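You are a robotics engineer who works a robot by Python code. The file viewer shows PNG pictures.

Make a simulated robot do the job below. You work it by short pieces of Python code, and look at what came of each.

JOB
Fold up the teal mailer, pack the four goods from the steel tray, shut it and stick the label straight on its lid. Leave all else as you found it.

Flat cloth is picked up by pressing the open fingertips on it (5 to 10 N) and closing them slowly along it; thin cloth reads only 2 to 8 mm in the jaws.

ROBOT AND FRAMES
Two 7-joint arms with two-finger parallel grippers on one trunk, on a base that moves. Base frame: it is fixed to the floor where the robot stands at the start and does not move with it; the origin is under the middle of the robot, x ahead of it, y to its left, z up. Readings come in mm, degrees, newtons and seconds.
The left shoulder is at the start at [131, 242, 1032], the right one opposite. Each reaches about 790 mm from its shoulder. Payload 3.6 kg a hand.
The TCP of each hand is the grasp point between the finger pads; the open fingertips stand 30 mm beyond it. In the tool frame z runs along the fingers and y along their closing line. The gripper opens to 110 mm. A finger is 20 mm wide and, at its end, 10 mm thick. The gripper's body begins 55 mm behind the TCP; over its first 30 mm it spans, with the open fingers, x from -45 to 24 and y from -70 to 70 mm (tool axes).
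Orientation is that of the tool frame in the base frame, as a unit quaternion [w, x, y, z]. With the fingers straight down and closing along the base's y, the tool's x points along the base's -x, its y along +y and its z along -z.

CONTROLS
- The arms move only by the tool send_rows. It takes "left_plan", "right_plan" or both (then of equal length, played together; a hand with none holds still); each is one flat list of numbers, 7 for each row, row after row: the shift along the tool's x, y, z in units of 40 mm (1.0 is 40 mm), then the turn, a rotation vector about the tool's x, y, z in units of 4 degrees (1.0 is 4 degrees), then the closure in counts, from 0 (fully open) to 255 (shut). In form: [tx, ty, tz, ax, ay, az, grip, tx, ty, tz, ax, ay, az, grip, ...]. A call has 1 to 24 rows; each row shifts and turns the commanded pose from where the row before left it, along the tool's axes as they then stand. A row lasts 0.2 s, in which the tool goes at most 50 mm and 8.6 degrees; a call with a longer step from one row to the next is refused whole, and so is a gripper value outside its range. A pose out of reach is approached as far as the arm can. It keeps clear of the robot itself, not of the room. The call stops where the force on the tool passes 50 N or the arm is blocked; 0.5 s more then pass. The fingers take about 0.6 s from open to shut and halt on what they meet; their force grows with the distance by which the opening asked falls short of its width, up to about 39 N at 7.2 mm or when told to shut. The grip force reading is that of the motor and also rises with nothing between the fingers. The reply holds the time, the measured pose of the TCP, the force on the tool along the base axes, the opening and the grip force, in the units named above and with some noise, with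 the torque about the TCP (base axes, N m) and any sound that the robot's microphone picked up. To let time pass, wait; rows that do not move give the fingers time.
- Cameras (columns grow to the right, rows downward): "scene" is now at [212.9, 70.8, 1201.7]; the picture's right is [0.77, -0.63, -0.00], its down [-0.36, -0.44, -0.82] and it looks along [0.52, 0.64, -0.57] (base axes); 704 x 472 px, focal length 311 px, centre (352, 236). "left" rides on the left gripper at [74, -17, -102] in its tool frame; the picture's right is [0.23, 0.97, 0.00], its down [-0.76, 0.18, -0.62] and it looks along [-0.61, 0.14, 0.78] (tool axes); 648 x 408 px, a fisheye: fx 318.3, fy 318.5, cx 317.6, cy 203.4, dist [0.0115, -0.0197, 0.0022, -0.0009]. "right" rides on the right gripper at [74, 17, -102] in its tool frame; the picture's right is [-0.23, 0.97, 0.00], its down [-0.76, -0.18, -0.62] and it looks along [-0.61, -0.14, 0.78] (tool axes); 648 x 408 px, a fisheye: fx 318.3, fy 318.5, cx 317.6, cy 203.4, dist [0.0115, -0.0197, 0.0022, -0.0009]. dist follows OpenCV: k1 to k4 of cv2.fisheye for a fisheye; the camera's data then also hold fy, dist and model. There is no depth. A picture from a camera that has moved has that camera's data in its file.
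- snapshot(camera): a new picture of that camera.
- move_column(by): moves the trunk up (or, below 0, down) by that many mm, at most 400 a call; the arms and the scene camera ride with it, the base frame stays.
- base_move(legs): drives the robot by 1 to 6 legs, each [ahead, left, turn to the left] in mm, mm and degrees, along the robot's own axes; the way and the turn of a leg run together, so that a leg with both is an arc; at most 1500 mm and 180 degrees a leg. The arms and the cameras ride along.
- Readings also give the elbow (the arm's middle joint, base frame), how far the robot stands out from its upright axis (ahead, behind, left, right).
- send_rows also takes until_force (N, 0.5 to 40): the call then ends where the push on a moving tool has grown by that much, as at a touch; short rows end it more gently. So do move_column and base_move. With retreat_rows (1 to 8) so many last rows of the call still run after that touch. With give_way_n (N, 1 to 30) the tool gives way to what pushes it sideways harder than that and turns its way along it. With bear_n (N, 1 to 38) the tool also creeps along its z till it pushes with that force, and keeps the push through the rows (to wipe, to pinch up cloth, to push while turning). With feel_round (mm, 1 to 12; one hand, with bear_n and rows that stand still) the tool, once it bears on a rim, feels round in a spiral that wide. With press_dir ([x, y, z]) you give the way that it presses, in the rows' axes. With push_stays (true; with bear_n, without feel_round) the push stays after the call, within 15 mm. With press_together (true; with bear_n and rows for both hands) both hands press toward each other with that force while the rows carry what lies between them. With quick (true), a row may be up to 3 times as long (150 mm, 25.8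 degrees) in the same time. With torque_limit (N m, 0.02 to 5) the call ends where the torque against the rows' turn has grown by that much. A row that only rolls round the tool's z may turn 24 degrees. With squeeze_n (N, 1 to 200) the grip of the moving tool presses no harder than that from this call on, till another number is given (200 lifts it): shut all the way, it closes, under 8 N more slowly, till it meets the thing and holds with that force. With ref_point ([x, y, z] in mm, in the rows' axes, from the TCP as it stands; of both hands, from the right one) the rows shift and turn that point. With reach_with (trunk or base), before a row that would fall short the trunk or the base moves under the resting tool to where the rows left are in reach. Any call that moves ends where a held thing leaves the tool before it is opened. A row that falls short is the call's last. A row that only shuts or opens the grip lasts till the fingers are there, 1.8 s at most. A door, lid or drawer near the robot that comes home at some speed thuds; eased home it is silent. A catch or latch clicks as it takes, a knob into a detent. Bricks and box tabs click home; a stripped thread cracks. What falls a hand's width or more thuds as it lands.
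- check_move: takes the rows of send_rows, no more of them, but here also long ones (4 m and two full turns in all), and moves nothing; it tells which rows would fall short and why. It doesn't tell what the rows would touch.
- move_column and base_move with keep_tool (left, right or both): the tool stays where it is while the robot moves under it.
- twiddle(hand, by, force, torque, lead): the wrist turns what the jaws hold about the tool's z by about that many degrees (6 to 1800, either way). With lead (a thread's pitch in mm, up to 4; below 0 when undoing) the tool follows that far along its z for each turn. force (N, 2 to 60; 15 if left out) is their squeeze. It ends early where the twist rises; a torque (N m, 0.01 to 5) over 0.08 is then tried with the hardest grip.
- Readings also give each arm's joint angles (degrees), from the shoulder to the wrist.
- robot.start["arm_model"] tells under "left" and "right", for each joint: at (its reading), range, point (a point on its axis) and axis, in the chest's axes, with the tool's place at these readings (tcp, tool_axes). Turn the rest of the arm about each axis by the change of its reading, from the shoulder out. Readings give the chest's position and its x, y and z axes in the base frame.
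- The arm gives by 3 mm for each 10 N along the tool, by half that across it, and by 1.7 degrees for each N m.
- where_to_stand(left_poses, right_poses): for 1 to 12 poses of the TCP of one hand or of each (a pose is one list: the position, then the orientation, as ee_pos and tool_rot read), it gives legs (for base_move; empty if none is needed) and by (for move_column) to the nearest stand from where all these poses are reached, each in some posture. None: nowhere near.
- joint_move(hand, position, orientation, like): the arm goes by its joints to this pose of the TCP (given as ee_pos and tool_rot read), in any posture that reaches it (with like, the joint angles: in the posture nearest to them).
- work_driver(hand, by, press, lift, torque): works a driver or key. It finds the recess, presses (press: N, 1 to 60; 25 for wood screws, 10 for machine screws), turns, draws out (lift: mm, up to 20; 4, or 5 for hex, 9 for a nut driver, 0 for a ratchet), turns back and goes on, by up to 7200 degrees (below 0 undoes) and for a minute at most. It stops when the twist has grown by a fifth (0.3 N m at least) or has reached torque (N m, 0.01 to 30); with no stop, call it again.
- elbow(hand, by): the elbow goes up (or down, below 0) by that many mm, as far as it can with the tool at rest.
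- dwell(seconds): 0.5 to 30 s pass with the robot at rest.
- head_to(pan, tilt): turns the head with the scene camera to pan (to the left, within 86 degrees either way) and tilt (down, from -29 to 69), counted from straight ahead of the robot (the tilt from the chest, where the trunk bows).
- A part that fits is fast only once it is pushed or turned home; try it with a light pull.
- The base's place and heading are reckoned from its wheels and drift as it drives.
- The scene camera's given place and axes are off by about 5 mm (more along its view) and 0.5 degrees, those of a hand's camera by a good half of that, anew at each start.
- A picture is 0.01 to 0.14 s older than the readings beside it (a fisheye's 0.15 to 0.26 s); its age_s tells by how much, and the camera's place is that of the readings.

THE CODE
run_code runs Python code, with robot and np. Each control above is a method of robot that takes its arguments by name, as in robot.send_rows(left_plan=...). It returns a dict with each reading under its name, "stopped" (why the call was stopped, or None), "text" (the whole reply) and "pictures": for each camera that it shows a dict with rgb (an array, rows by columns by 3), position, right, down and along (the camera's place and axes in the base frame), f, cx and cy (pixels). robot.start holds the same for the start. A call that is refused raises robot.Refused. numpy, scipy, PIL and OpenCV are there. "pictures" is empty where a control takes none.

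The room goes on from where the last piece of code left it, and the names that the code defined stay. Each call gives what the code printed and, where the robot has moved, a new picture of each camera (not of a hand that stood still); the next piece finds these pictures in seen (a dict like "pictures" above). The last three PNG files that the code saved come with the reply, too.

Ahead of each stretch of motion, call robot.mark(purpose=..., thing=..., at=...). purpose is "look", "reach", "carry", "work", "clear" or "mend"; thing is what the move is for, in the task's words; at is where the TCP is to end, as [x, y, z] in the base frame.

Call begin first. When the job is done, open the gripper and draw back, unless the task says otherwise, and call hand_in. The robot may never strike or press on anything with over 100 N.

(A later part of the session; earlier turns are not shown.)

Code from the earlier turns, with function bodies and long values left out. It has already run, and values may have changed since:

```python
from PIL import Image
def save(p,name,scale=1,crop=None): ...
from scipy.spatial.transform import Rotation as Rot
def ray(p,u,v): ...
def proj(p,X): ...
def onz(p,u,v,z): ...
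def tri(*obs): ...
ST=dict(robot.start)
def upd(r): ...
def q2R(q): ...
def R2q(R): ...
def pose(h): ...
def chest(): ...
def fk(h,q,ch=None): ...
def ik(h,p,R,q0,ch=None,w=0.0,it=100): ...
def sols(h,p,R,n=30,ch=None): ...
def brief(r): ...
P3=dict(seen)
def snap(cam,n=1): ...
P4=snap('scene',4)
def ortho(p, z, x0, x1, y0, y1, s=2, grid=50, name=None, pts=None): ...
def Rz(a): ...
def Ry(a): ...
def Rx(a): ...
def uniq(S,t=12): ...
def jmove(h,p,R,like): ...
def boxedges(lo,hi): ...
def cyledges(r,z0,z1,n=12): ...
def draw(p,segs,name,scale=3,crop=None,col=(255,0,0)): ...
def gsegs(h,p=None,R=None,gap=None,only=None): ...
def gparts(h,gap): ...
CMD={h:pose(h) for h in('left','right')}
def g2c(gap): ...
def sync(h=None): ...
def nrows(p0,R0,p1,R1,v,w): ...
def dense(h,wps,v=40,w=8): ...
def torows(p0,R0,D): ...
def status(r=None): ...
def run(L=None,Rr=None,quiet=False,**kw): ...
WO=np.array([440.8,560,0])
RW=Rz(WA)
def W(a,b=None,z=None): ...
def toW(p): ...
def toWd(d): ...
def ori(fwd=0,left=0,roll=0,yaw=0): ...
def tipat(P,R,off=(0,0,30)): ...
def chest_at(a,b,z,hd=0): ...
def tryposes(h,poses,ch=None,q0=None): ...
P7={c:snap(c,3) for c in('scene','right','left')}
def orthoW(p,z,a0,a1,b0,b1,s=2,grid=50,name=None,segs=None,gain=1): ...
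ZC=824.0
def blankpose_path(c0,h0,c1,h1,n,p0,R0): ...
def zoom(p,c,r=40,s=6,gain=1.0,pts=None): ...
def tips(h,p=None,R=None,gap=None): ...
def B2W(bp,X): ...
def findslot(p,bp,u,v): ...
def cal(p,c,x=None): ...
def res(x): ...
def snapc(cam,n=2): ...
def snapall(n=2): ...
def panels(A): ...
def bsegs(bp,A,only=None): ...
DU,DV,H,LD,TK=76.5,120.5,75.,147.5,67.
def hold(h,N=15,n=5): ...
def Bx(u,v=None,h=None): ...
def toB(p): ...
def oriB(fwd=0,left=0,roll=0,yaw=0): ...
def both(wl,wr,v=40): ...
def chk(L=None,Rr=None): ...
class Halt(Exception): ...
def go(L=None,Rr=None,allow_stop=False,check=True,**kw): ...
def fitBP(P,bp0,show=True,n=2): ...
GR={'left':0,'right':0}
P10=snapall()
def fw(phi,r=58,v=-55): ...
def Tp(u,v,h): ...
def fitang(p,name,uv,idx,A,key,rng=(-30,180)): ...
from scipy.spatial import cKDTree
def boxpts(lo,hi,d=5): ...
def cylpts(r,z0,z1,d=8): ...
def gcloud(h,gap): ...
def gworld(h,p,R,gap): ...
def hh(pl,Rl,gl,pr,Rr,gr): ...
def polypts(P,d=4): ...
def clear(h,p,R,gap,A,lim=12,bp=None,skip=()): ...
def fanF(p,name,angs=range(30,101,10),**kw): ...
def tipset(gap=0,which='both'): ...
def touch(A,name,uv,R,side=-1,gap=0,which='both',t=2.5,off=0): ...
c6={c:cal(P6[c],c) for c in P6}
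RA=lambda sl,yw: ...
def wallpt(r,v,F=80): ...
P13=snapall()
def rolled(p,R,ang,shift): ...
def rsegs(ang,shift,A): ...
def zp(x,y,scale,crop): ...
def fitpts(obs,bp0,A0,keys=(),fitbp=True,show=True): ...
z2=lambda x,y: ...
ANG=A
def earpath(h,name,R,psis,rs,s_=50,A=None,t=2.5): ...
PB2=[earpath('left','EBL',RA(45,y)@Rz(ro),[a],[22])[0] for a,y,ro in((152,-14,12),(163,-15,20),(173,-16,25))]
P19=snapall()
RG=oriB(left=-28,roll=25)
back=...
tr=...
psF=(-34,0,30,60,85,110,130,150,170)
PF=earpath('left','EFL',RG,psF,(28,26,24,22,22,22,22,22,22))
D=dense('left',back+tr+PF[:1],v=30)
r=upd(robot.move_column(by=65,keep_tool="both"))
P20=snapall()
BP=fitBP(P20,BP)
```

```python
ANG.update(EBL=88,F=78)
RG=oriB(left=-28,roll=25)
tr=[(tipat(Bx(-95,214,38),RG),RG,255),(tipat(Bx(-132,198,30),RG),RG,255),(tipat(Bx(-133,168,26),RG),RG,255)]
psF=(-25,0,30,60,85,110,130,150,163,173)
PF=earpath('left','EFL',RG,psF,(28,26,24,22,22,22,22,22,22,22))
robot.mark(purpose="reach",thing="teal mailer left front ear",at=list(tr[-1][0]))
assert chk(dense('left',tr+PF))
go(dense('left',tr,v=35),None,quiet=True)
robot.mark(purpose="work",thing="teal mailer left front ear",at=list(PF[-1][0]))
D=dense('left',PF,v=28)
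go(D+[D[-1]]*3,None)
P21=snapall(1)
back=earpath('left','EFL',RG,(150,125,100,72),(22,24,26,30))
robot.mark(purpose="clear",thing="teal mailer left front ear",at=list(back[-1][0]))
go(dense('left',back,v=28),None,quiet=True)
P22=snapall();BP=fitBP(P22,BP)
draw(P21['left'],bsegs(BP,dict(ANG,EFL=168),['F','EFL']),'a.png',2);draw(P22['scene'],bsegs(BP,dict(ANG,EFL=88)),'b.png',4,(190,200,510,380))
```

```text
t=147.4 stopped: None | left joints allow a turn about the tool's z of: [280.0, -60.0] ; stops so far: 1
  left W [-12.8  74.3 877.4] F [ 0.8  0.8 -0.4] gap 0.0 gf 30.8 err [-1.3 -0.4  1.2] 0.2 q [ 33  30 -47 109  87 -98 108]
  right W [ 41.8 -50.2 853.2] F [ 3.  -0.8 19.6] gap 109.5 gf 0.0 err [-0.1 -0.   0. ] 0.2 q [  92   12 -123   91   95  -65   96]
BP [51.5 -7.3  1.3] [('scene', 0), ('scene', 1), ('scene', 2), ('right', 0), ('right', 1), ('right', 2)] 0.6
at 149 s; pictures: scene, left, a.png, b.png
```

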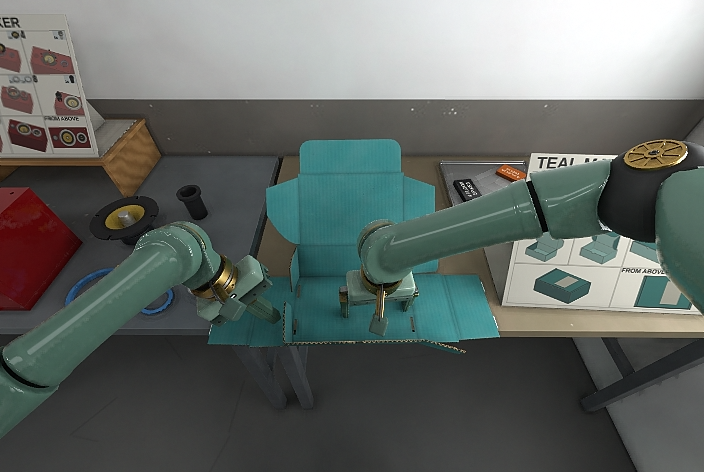

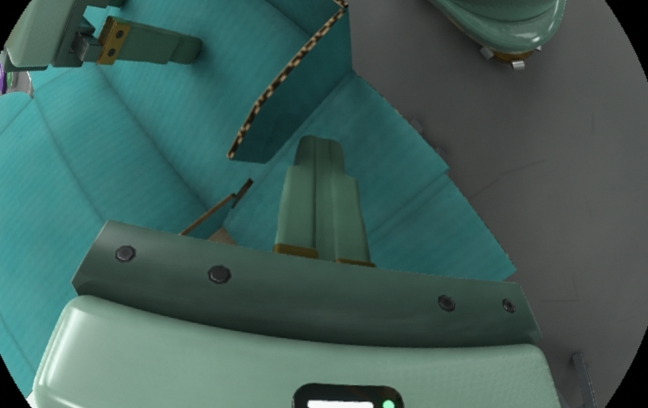

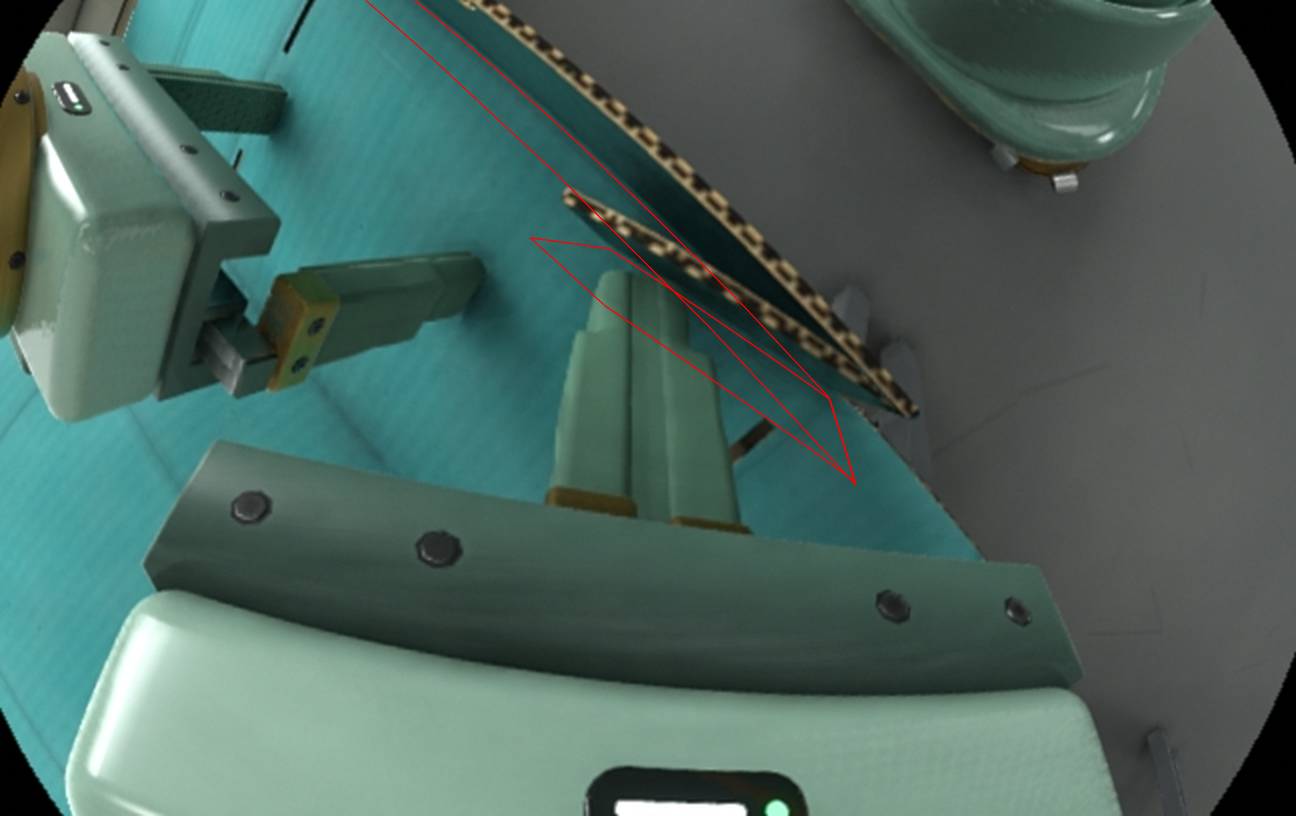

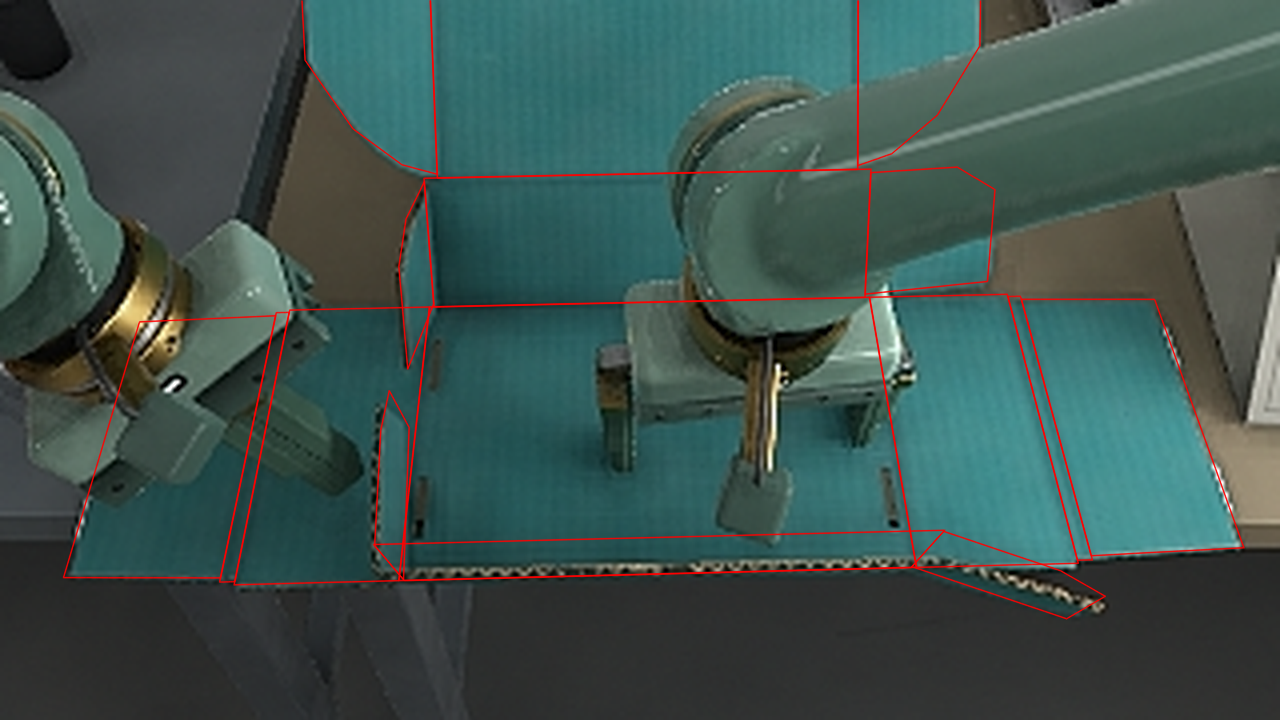

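```python
ANG.update(EFL=88,F=68,EFR=-18)
ps=P22['scene']
c0=onz(ps,502.5,305,822);c1=onz(ps,531.5,152.5,1099);print(toW(c0),toW(c1))
c4=cal(P4,'scene');k0=onz(c4,265.5,308,822);k1=onz(c4,445,271,822);print(toW(k0),toW(k1),toW(onz(c4,230,169.5,1099)),toW(onz(c4,443,139,1099)))
def setcard(c0,c1,d):
    global CARD,CARDT
    CARD=np.array([c0+(c1-c0)*s+d*t for s in np.linspace(0,1,50) for t in np.linspace(0,1,60)]);CARDT=cKDTree(CARD)
dcard=k1-k0;setcard(c0,c1,dcard)
def armpts(h,q,ch=None):
    p,R,pts,ax=fk(h,q,ch);out=[]
    for a,b,r in((pts[1],pts[3],58),(pts[3],pts[5],48),(pts[5],pts[6],48)):
        out+=[(x,r) for x in np.linspace(a,b,14)]
    return out
def cardclear(h,D,q=None,ch=None,step=1):
    q=ST[h+'_joint angles'] if q is None else q;o=[]
    for p,R,g in [d[:3] for d in D[::step]]:
        q,e=ik(h,p,R,q,ch);G=gworld(h,p,R,110*(1-g/255))
        dg=min((CARDT.query(v)[0].min(),k) for k,v in G.items());da=min(CARDT.query(x)[0]-r for x,r in armpts(h,q,ch))
        o.append((round(dg[0]),dg[1],round(da),round(q[6]),round(e)))
    return o
RGr=oriB(left=28,roll=-25)
psF=(-25,0,30,60,85,110,130,150,163,173)
PFr=earpath('right','EFR',RGr,psF,(28,26,24,22,22,22,22,22,22,22),A=dict(ANG,F=72))
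RHl=oriB(fwd=4);pHl=tipat(Bx(-5,42,0),RHl,(9,0,30))
print('hold',clear('left',pHl,RHl,110,ANG))
print([hh(pHl,RHl,110,w[0],w[1],0) for w in PFr[-2:]],cardclear('right',PFr[:5]))
RB=oriB(fwd=45,roll=-90,yaw=50)
for tip in((135,-192,34),(122,-180,32),(108,-176,32)):
    p=tipat(Bx(*tip),RB);print(tip,clear('right',p,RB,0,ANG,lim=15),cardclear('right',[(p,RB,255)]))
psB=(10,35,60,85,110,130,150,163,173)
PBr=earpath('right','EBR',RB,psB,(30,30,28,26,24,22,22,22,22),s_=54)
for a,w in zip(psB,PBr): print(a,toB(w[0]+RB@[0,0,30]),clear('right',w[0],RB,0,dict(ANG,EBR=a,EFR=88,F=78),lim=10),hh(pHl,RHl,110,w[0],RB,0),cardclear('right',[w]))
```

```text
[  54.6 -311.9  822. ] [ 179.1 -301.  1099. ]
[  60.7 -316.7  822. ] [  35.1 -734.   822. ] [ 184.4 -328.4 1099. ] [ 162.2 -726.4 1099. ]
hold ['f+/base 0', 'f-/base 0', 'f+/EFL 9', 'f+/EBL 9']
[(np.float64(52.1), 'body', 'body'), (np.float64(49.6), 'body', 'body')] [(126, 'body', 133, 92, 0), (109, 'body', 117, 86, 0), (91, 'body', 97, 81, 0), (84, 'body', 85, 80, 0), (88, 'body', 89, 82, 0)]
(135, -192, 34) ['f+/EBR 7', 'f-/EBR 7'] [(1, 'wrist', -30, 57, 0)]
(122, -180, 32) ['f+/EBR 1', 'f-/EBR 1'] [(2, 'wrist', -14, 64, 0)]
(108, -176, 32) ['f+/EBR 1', 'f-/EBR 1'] [(4, 'wrist', -3, 71, 0)]
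10 [  91.3 -172.9   26.1] ['f+/EBR 1', 'f-/EBR 1'] (np.float64(133.7), 'body', 'cam') [(10, 'body', 8, 79, 0)]
35 [  73.5 -169.9   36. ] ['f+/EBR 0', 'f-/EBR 0'] (np.float64(136.3), 'body', 'cam') [(21, 'body', 26, 94, 0)]
60 [  55.6 -157.7   43.6] ['f+/EBR 2', 'f-/EBR 6'] (np.float64(124.8), 'f-', 'f+') [(42, 'body', 49, 108, 0)]
85 [  43.1 -136.5   48.2] ['f+/EBR 2', 'f-/EBR 7'] (np.float64(100.9), 'f-', 'f+') [(67, 'body', 72, 120, 0)]
110 [  40.5 -109.8   47.4] ['f+/EBR 2', 'f-/EBR 7'] (np.float64(74.6), 'f-', 'f+') [(90, 'body', 92, 128, 0)]
130 [ 46.9 -88.9  41.6] ['f+/EBR 3', 'f-/EBR 7'] (np.float64(58.6), 'f-', 'f+') [(103, 'body', 103, 130, 0)]
150 [ 57.6 -75.2  35.6] ['body/EFR 5', 'f+/EBR 3', 'f-/EBR 5'] (np.float64(55.1), 'f-', 'f+') [(112, 'body', 106, 130, 0)]
163 [ 66.2 -68.9  30.9] ['body/EFR 5', 'f+/EBR 2', 'f-/EBR 4'] (np.float64(46.5), 'body', 'cam') [(111, 'wrist', 104, 128, 0)]
173 [ 73.7 -65.5  26.7] ['f+/B 8', 'f-/B 9', 'body/EFR 7', 'f+/EBR 2', 'f-/EBR 3'] (np.float64(40.5), 'body', 'cam') [(108, 'wrist', 100, 126, 0)]
at 149 s; pictures: none, as the robot has not moved
```

```python
V=[(c6['scene'],502.5,165.5),(cal(P7['scene'],'scene'),590,187),(P10['scene'],439,156),(P13['scene'],454,121),(P22['scene'],530.5,152.7),(c4,230,169.5),(cal(P3['scene'],'scene'),255,359)]
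X,e=tri(*V);print(toW(X),e)
X,e=tri(*V[:5]);print(toW(X),e)
Image.fromarray(np.hstack([zoom(p,(u,v),r=14,s=7,pts=[(u,v),proj(p,X)[0]]) for p,u,v in V])).save('a.png')
for p,u,v in V: print(toW(onz(p,u,v,X[2])))
```

```text
[ 207.8 -322.8 1080.8] [3.5, 2.4, 4.5, 5.4, 4.0, 2.2, 4.6]
[ 210.3 -325.2 1077.7] [3.4, 2.0, 4.1, 5.2, 4.2]
[ 208.3 -320.9 1077.7]
[ 211.3 -323.4 1077.7]
[ 210.5 -330.  1077.7]
[ 210.6 -331.4 1077.7]
[ 211.1 -320.8 1077.7]
[ 214.5 -323.5 1077.7]
[ 217.6 -319.1 1077.7]
at 149 s; pictures: a.png
```

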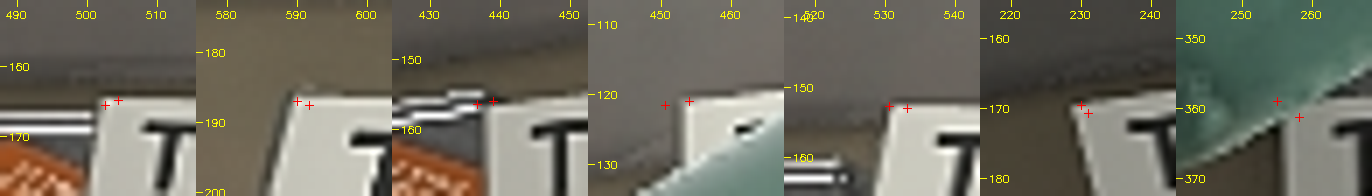

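```python
c1=W(211,-321,1078);setcard(c0,c1,dcard)
for yw,fw_,ro in((50,45,-90),(45,45,-90),(45,50,-90),(40,45,-90),(45,40,-75),(48,42,-120)):
    RB=oriB(fwd=fw_,roll=ro,yaw=yw)
    for tip in((130,-186,34),(118,-178,32)):
        p=tipat(Bx(*tip),RB);print(yw,fw_,ro,tip,clear('right',p,RB,0,ANG,lim=15),cardclear('right',[(p,RB,255)]))
print(B2W([0,0,0],panels(ANG)['EBR'][0])@RW-WO@RW-[0,0,ZC])
```

```text
50 45 -90 (130, -186, 34) ['f+/EBR 1', 'f-/EBR 1'] [(2, 'body', -2, 60, 0)]
50 45 -90 (118, -178, 32) ['f+/EBR 1', 'f-/EBR 1'] [(12, 'body', 10, 66, 0)]
45 45 -90 (130, -186, 34) ['f+/EBR 1', 'f-/EBR 1'] [(10, 'body', 8, 80, 0)]
45 45 -90 (118, -178, 32) ['f+/EBR 1', 'f-/EBR 1'] [(18, 'body', 19, 91, 0)]
45 50 -90 (130, -186, 34) ['f+/EBR 1', 'f-/EBR 1'] [(6, 'body', 2, 67, 0)]
45 50 -90 (118, -178, 32) ['f+/EBR 1', 'f-/EBR 1'] [(12, 'body', 14, 84, 0)]
40 45 -90 (130, -186, 34) ['f+/EBR 1', 'f-/EBR 1'] [(15, 'body', 17, 107, 0)]
40 45 -90 (118, -178, 32) ['f+/EBR 0', 'f-/EBR 0'] [(25, 'body', 29, 115, 0)]
45 40 -75 (130, -186, 34) ['f+/EBR 1', 'f-/EBR 1'] [(8, 'body', 13, 71, 0)]
45 40 -75 (118, -178, 32) ['f+/EBR 1', 'f-/EBR 1'] [(19, 'body', 25, 79, 0)]
48 42 -120 (130, -186, 34) ['f+/EBR 4', 'f-/EBR 1'] [(11, 'body', 6, 103, 0)]
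48 42 -120 (118, -178, 32) ['f+/EBR 1', 'f-/EBR 1'] [(21, 'body', 17, 110, 0)]
[[  77.5 -118.     1.7]
 [  88.4 -188.9   -4.3]
 [ 115.1 -188.9   43.8]
 [ 118.8 -166.3   58.8]
 [ 111.9 -118.    63.8]]
at 149 s; pictures: none, as the robot has not moved
```

```python
RB=oriB(fwd=16,left=14,roll=-10);RB2=oriB(fwd=14,left=28,roll=-15)
for tip in((126,-183,85),(136,-181,42),(112,-178,32)):
    p=tipat(Bx(*tip),RB);print(tip,clear('right',p,RB,0,ANG,lim=15),cardclear('right',[(p,RB,255)]))
sync('left');sync('right')
pl,Rl=CMD['left'];pr,Rr_=CMD['right']
RGr=oriB(left=28,roll=-25)
wr=[(pr+[0,0,35],Rr_,60),(tipat(Bx(-25,-85,100),oriB(left=8,roll=-8)),oriB(left=8,roll=-8),200),(tipat(Bx(-80,-160,104),oriB(left=20,roll=-18)),oriB(left=20,roll=-18),255),(tipat(Bx(-138,-172,85),RGr),RGr,255),(tipat(Bx(-136,-168,26),RGr),RGr,255)]
wl=[(tipat(Bx(-25,172,100),oriB(left=-22,roll=20)),oriB(left=-22,roll=20),255),(tipat(Bx(-8,90,108),oriB(left=-6,roll=6)),oriB(left=-6,roll=6),160),(pHl+[0,0,92],RHl,40),(pHl+[0,0,55],RHl,0),(pHl+[0,0,6],RHl,0)]
DL,DR=both(wl,wr,v=36)
n=max(len(DL),len(DR));DL+=[DL[-1]]*(n-len(DL));DR+=[DR[-1]]*(n-len(DR))
for a,b in zip(DL,DR):
    ga,gb=110*(1-a[2]/255),110*(1-b[2]/255)
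    print(hh(a[0],a[1],ga,b[0],b[1],gb)[0],clear('left',a[0],a[1],ga,ANG,lim=9),clear('right',b[0],b[1],gb,ANG,lim=9))
print(chk(DL,DR))
```

```text
(126, -183, 85) [] [(44, 'body', 58, 66, 0)]
(136, -181, 42) ['f+/EBR 6', 'f-/EBR 7'] [(43, 'body', 47, 61, 0)]
(112, -178, 32) ['f+/EBR 1', 'f-/EBR 1'] [(44, 'body', 54, 67, 0)]
129.8 [] []
159.2 [] []
140.0 [] []
119.3 [] []
117.9 [] []
125.4 [] []
130.5 [] []
148.9 [] []
170.3 [] []
167.6 [] ['f+/EFR 6']
165.0 ['f+/base 6', 'f-/base 6', 'f+/EFL 9', 'f+/EBL 9'] ['f+/EFR 2', 'f-/EFR 8']
True
at 149 s; pictures: scene
```

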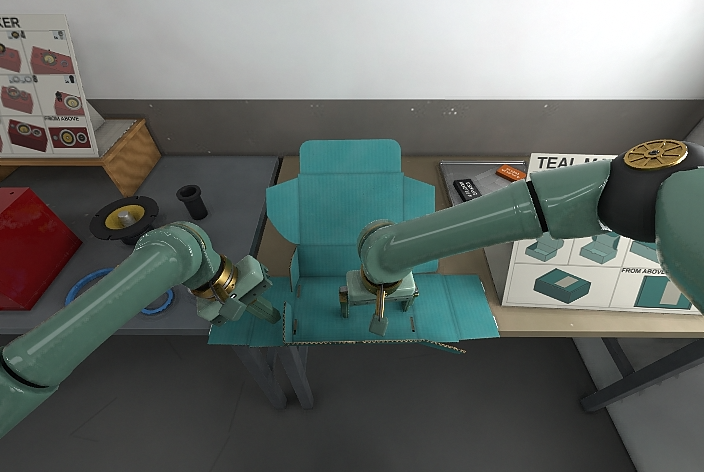

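```python
def unhold(h):
    sync(h);p,R=CMD[h];F=np.array(ST[h+'_force'])
    CMD[h]=(p-np.array([0.15*F[0],0.15*F[1],0.37*F[2]]),R)
unhold('right')
wr[3]=(tipat(Bx(-146,-172,85),RGr),RGr,255);wr[4]=(tipat(Bx(-144,-168,26),RGr),RGr,255)
DL,DR=both(wl,wr,v=34)
robot.mark(purpose="reach",thing="teal mailer base and right front ear",at=list(wr[-1][0]))
go(DL,DR);sync()
robot.mark(purpose="work",thing="teal mailer base, held down",at=list(pHl))
r=hold('left',18,6)
P23=snapall();BP=fitBP(P23,BP)
psF=(-22,0,30,60,85,110,130,150,163,173)
PFr=earpath('right','EFR',RGr,psF,(28,26,24,22,20,18,18,18,18,18),A=dict(ANG,F=74))
robot.mark(purpose="work",thing="teal mailer right front ear",at=list(PFr[-1][0]))
D=dense('right',PFr,v=28)
go(None,D+[D[-1]]*3)
P24=snapall(1)
draw(P24['right'],bsegs(BP,dict(ANG,EFR=168,F=66),['F','EFR']),'a.png',2)
```

```text
t=151.9 stopped: None | left joints allow a turn about the tool's z of: [270.0, -70.0] ; right joints allow a turn about the tool's z of: [70.0, -270.0] ; stops so far: 1
  left W [ 51.2  35.  858.4] F [0.2 0.4 0.4] gap 109.6 gf 0.0 err [-1.2  0.2 -2.2] 0.2 q [  53   12  -66   86   82 -116  101]
  right W [ -90.7 -194.1  875.1] F [ 0.1 -0.4 -0.1] gap 0.0 gf 30.3 err [-2.5 -1.5 -1.4] 0.5 q [  87   61 -123  125   86  -40   97]
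BP [49.8 -7.3  1.2] [('scene', 0), ('scene', 2), ('scene', 3), ('left', 0), ('left', 1), ('left', 2), ('left', 3)] 1.8
t=156.9 stopped: None | right joints allow a turn about the tool's z of: [80.0, -270.0] ; stops so far: 1
  left W [ 52.5  35.  853.4] F [-0.5  2.2 17.2] gap 109.6 gf 0.0 err [0. 0. 0.] 0.2 q [  52   12  -66   84   81 -115  100]
  right W [-11.1 -93.  875.5] F [0.6 0.  1.1] gap 0.0 gf 30.3 err [-0.6 -0.3  2.1] 0.3 q [  89   37 -120  108   94  -38  102]
at 157 s; pictures: scene, right, left, a.png
```

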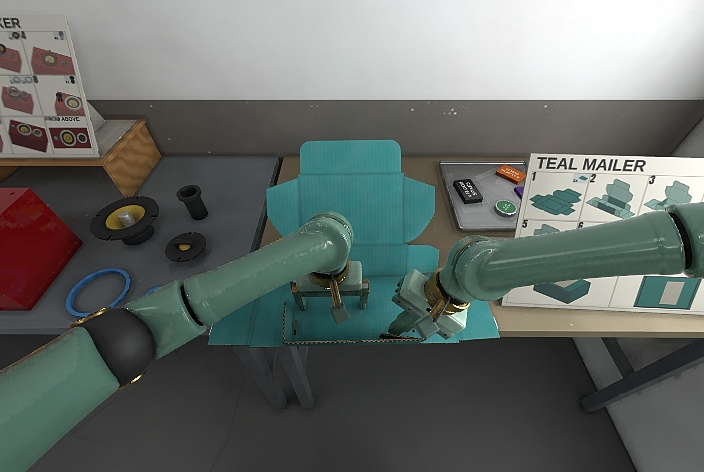

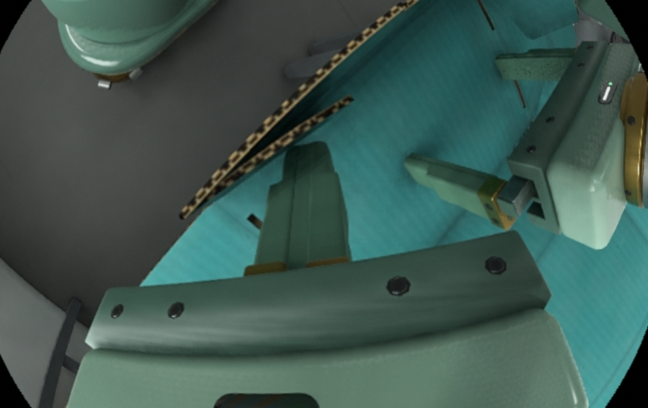

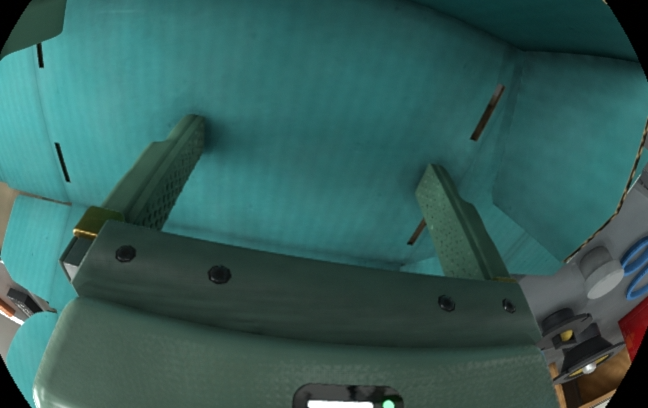

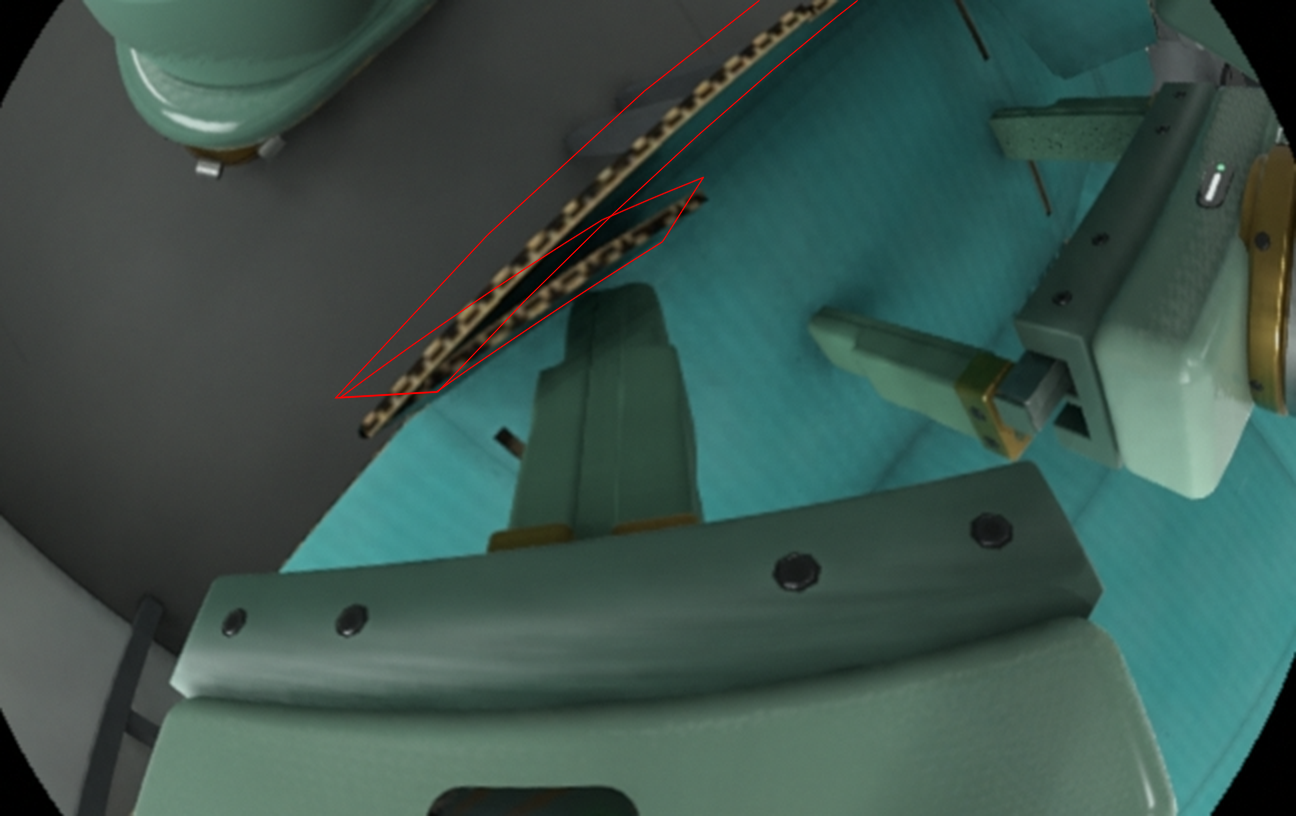

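```python
A=dict(ANG,F=72)
back=earpath('right','EFR',RGr,(150,125,100,70),(20,22,26,32),A=A)
ANG.update(EFR=88,F=71)
rnd=[(tipat(Bx(-90,-152,45),RGr),RGr,255),(tipat(Bx(-128,-128,50),RGr),RGr,255),(tipat(Bx(-122,-88,50),RGr),RGr,255)]
RW2=oriB(fwd=12,left=25,roll=-20)
push=[(touch(dict(ANG,F=a),'F',(-DU-52,-85),RW2),RW2,255,2) for a in(80,92)]
for w in rnd+push: print(clear('right',w[0],w[1],0,dict(ANG,F=71 if len(w)==3 else 90),lim=9),hh(*pose('left'),110,w[0],w[1],0))
robot.mark(purpose="clear",thing="teal mailer right front ear",at=list(back[-1][0]))
go(None,dense('right',back+rnd,v=30),quiet=True)
robot.mark(purpose="work",thing="teal mailer front wall",at=list(push[-1][0]))
D=dense('right',push);go(None,D+[D[-1]]*5)
P24=snapall(1)
w=(tipat(Bx(-118,-110,70),RW2),RW2,255,3)
robot.mark(purpose="clear",thing="teal mailer front wall",at=list(w[0]))
go(None,dense('right',[w]),quiet=True)
P25=snapall();BP=fitBP(P25,BP)
draw(P24['scene'],bsegs(BP,dict(ANG,F=90),['F','EFL','EFR']),'a.png',5,(250,260,470,370))
fanF(P25['scene'],'b.png',angs=(60,70,80,90),scale=5,crop=(250,260,470,370))
```

```text
[] (np.float64(137.8), 'body', 'body')
[] (np.float64(126.4), 'cam', 'body')
['f+/F 7'] (np.float64(85.9), 'cam', 'body')
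[] (np.float64(78.7), 'cam', 'body')
['f+/F 1', 'f-/F 3'] (np.float64(76.7), 'cam', 'body')
t=161.3 stopped: None | right joints allow a turn about the tool's z of: [50.0, -330.0] ; stops so far: 1
  left W [ 52.5  35.  853.4] F [-1.1  1.4 17.8] gap 109.6 gf 0.0 err [0. 0. 0.] 0.3 q [  52   12  -66   85   81 -115  100]
  right W [ -42.6 -106.3  903.8] F [-1.3  0.9 -0.6] gap 0.0 gf 30.6 err [-0.9  0.5  0.8] 0.3 q [  89   45 -118  126   64  -49  125]
BP [49.6 -7.5  1.1] [('scene', 3), ('left', 0), ('left', 1), ('left', 2), ('left', 3), ('right', 1)] 1.8
at 162 s; pictures: scene, right, a.png, b.png
```

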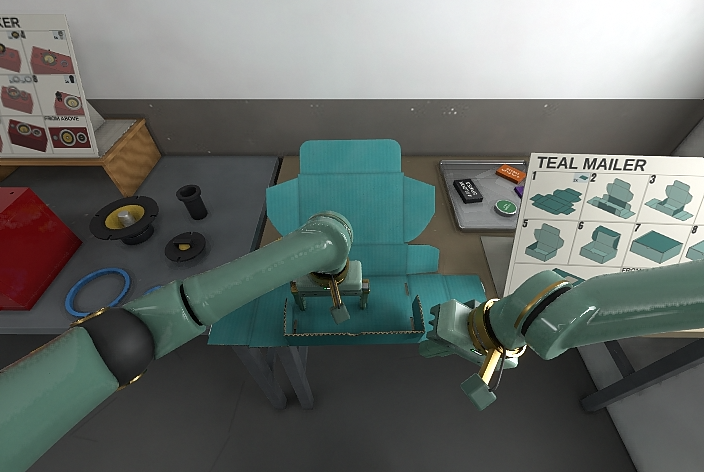

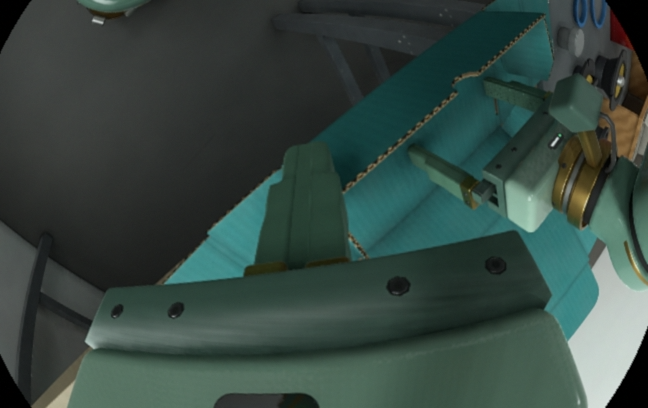

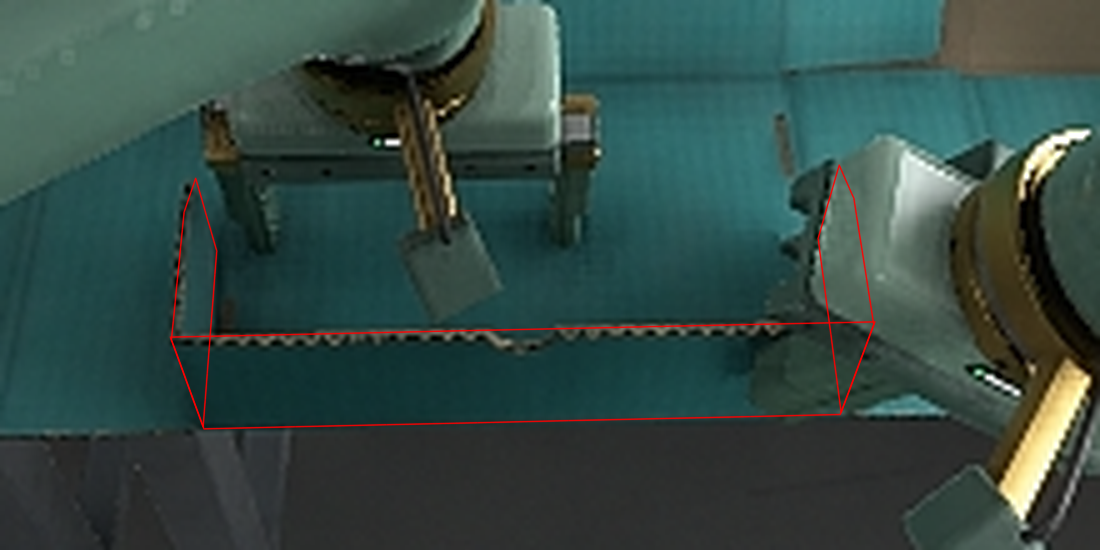

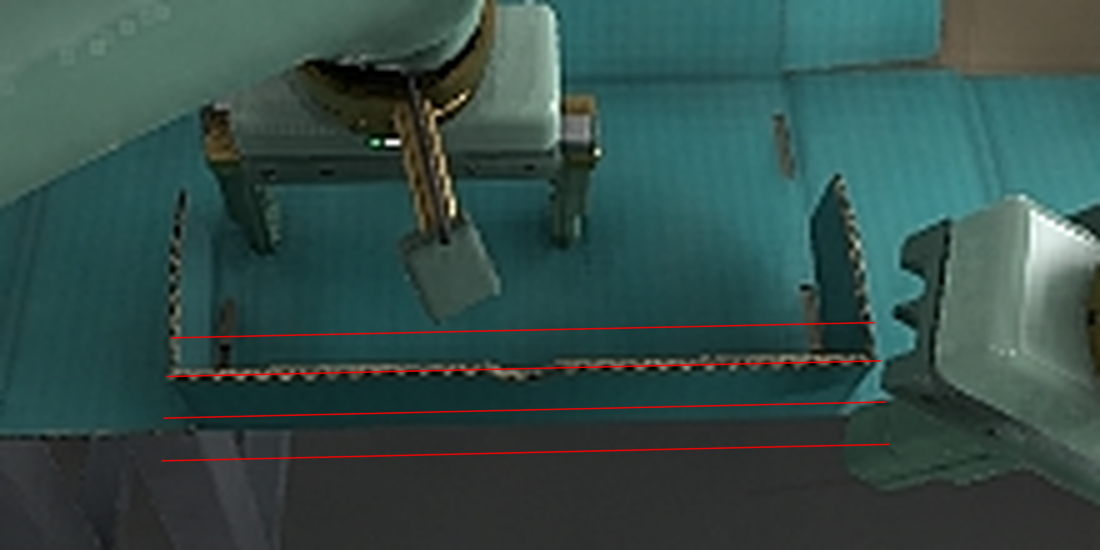

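```python
ANG.update(F=80);sync('right')
RB=oriB(fwd=16,left=14,roll=-10);RB2=oriB(fwd=14,left=28,roll=-15)
def mixR(a,b,t): return a@Rot.from_rotvec(Rot.from_matrix(a.T@b).as_rotvec()*t).as_matrix()
app=[(tipat(Bx(-70,-165,92),mixR(RW2,RB,.4)),mixR(RW2,RB,.4),255),(tipat(Bx(95,-183,88),RB),RB,255),(tipat(Bx(128,-183,78),RB),RB,255),(tipat(Bx(137,-181,42),RB),RB,255),(tipat(Bx(112,-178,32),RB),RB,255)]
psB=(10,35,60,85,110,130,150,163,174)
PBr=[earpath('right','EBR',mixR(RB,RB2,t),[a],[r_],s_=52)[0] for a,r_,t in zip(psB,(30,28,26,24,22,22,22,22,22),(0,.1,.3,.5,.7,.9,1,1,1))]
D=dense('right',app[:4],v=35)
print([clear('right',d[0],d[1],0,ANG,lim=8) for d in D]);print(cardclear('right',D+dense('right',app)[-1:]+PBr))
for a,w in zip(psB,PBr): print(a,toB(w[0]+w[1]@[0,0,30]),clear('right',w[0],w[1],0,dict(ANG,EBR=a),lim=8),hh(*pose('left'),110,w[0],w[1],0)[0])
assert chk(None,dense('right',app+PBr))
robot.mark(purpose="reach",thing="teal mailer right rear ear",at=list(app[3][0]))
go(None,D)
P26=snapall()
draw(P26['right'],bsegs(BP,ANG,['B','EBR','DR']),'a.png',2)
```

```text
[[], [], [], [], [], [], [], [], [], ['f+/EBR 7'], ['f+/EBR 7']]
[(185, 'body', 211, 119, 0), (170, 'body', 198, 113, 0), (155, 'body', 186, 106, 0), (129, 'body', 161, 100, 0), (105, 'body', 138, 93, 0), (82, 'body', 115, 87, 0), (63, 'body', 94, 80, 0), (52, 'body', 75, 73, 0), (43, 'body', 56, 65, 0), (41, 'body', 51, 63, 0), (43, 'body', 47, 61, 0), (43, 'body', 54, 67, 0), (52, 'body', 65, 74, 0), (57, 'body', 73, 78, 0), (69, 'body', 87, 80, 0), (88, 'body', 104, 83, 0), (106, 'body', 117, 85, 0), (112, 'body', 121, 81, 0), (118, 'body', 122, 77, 0), (122, 'body', 120, 75, 0), (124, 'body', 117, 72, 0)]
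10 [  92.8 -171.2   25.3] ['f+/EBR 1', 'f-/EBR 1'] 117.1
35 [  74.3 -168.9   33.2] ['f+/EBR 0', 'f-/EBR 1'] 112.8
60 [  56.4 -157.3   40.9] ['f+/EBR 1'] 105.4
85 [  43.9 -136.1   45.5] ['f+/EBR 2'] 91.5
110 [  41.2 -110.3   44.7] ['f+/EBR 3'] 72.8
130 [ 46.1 -93.1  42. ] ['f+/EBR 3'] 59.6
150 [ 56.3 -78.3  36.3] ['f+/EBR 3', 'f-/EBR 6'] 50.1
163 [ 65.5 -71.2  31.2] ['f+/EBR 2', 'f-/EBR 4'] 45.5
174 [ 74.  -67.3  26.5] ['f+/B 7', 'f-/B 6', 'f+/EBR 2', 'f-/EBR 2'] 45.7
t=165.1 stopped: None | right joints allow a turn about the tool's z of: [130.0, -230.0] ; stops so far: 1
  left W [ 52.5  34.9 853.4] F [ 0.   0.7 16.6] gap 109.6 gf 0.1 err [ 0.  -0.1  0. ] 0.3 q [  52   12  -66   84   80 -114  100]
  right W [ 182.2 -193.6  894.8] F [0.4 0.  0.3] gap 0.0 gf 30.3 err [-0.1 -0.5  0.8] 0.2 q [  91   32 -116   74  107  -47   61]
at 165 s; pictures: scene, right, a.png
```

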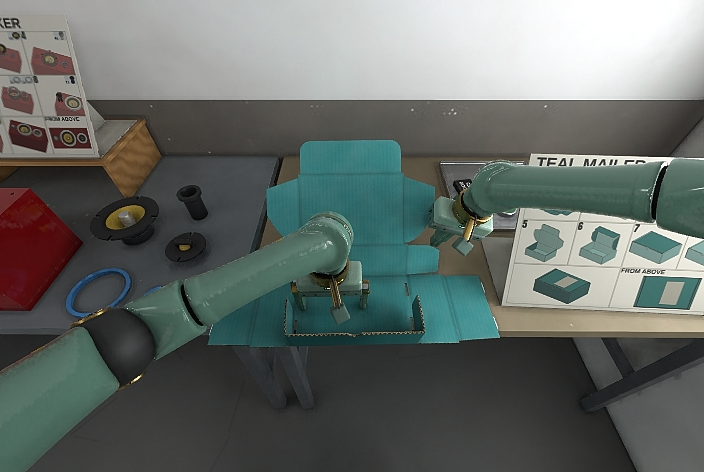

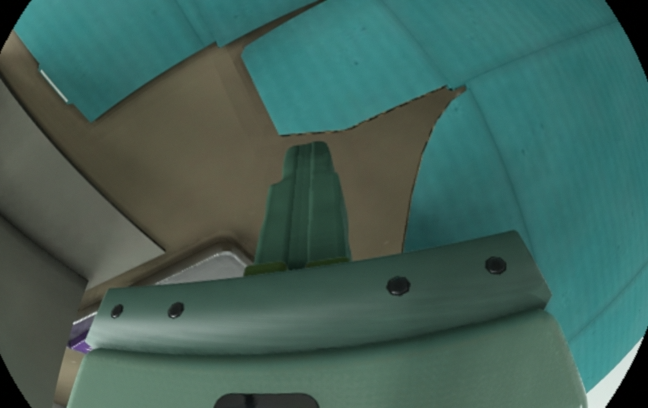

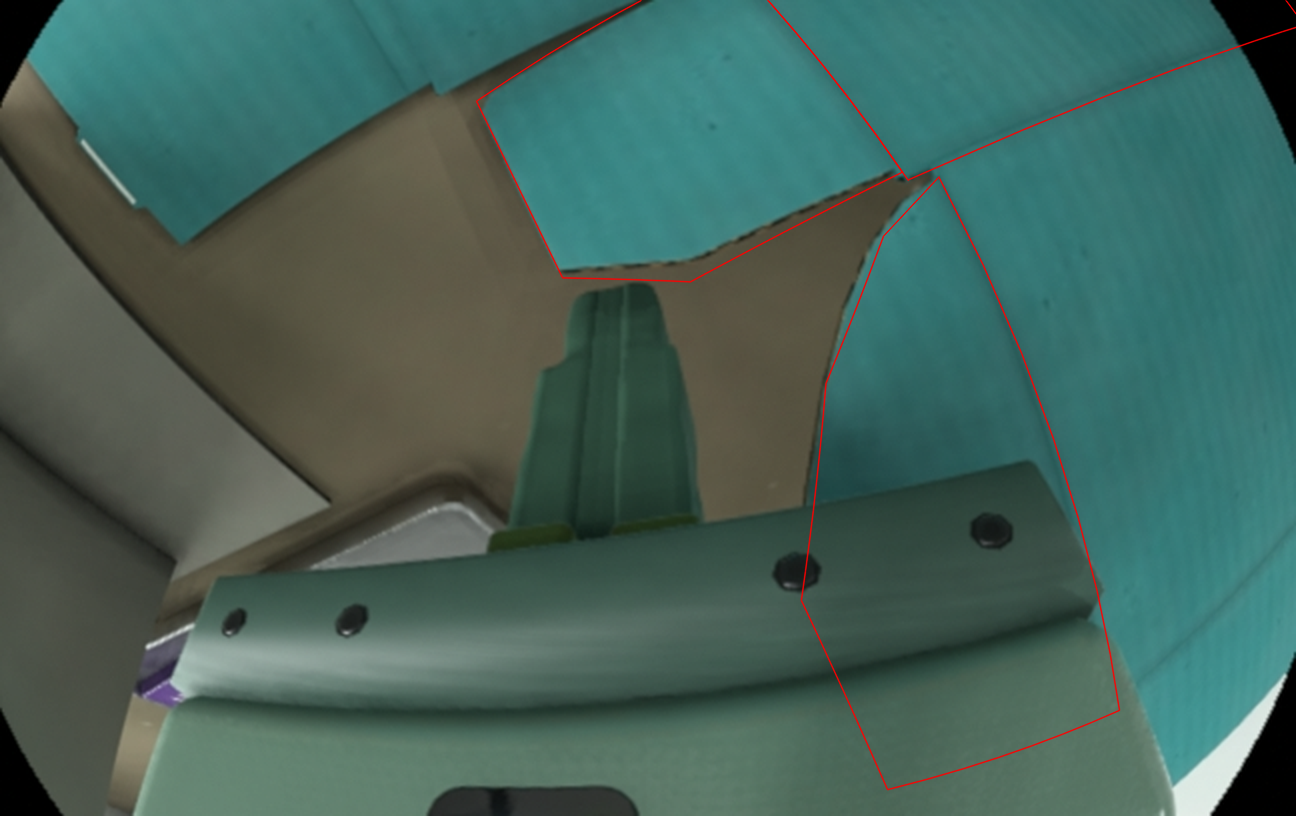

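```python
w0=[(tipat(Bx(*t),RB),RB,255) for t in((133,-177,31),(122,-176,33),(108,-175,38),(92,-173,38),(75,-168,38))]
robot.mark(purpose="work",thing="teal mailer right rear ear",at=list(PBr[-1][0]))
D=dense('right',w0+PBr[2:],v=26)
go(None,D+[D[-1]]*3)
P26=snapall(1)
draw(P26['right'],bsegs(BP,dict(ANG,EBR=168),['B','EBR','DR']),'a.png',2)
```

```text
t=168.2 stopped: None | right joints allow a turn about the tool's z of: [140.0, -240.0] ; stops so far: 1
  left W [ 52.5  34.9 853.4] F [-0.4  0.2 17.2] gap 109.6 gf 0.1 err [ 0.  -0.1  0. ] 0.3 q [  52   12  -66   84   81 -115  100]
  right W [119.4 -87.7 875.5] F [-1.2 -0.6  0.4] gap 0.0 gf 30.2 err [ 0.6 -0.2 -0.7] 0.3 q [  87   29 -115   85  101  -35   72]
at 168 s; pictures: scene, right, a.png
```

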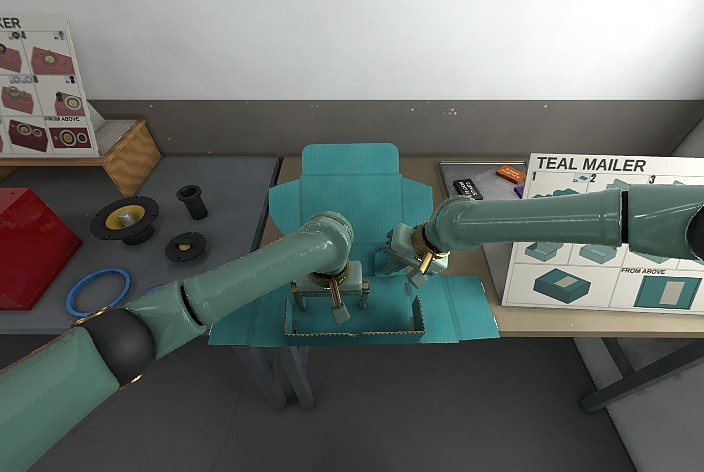

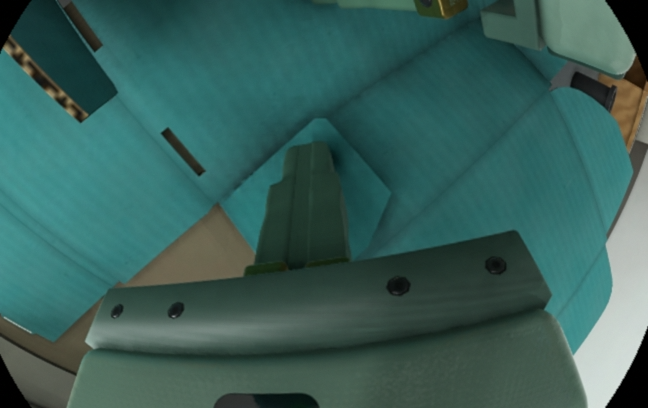

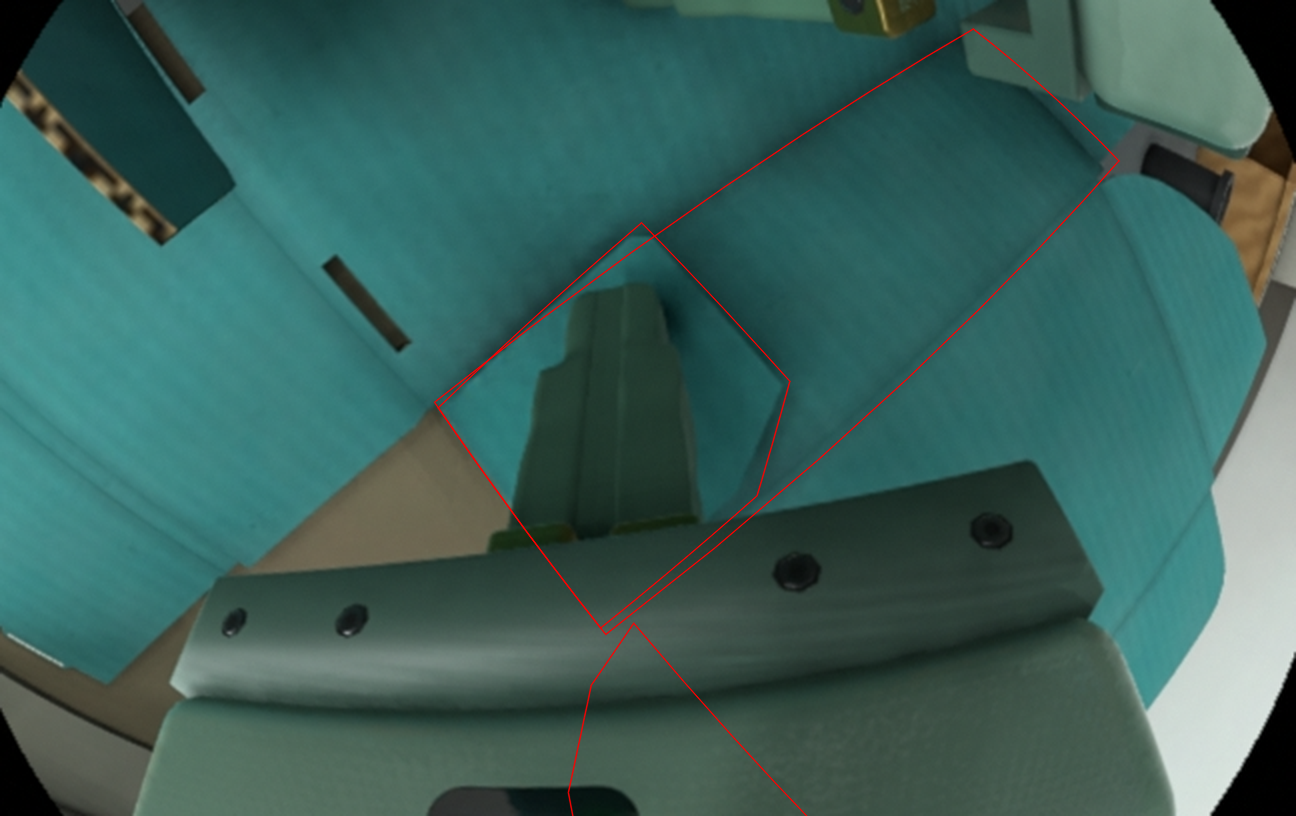

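```python
import inspect
Q0=snapall()
for c in Q0: save(Q0[c],f'q0_{c}.png',scale=2)
```

```text
at 168 s; pictures: q0_scene.png, q0_left.png, q0_right.png
```

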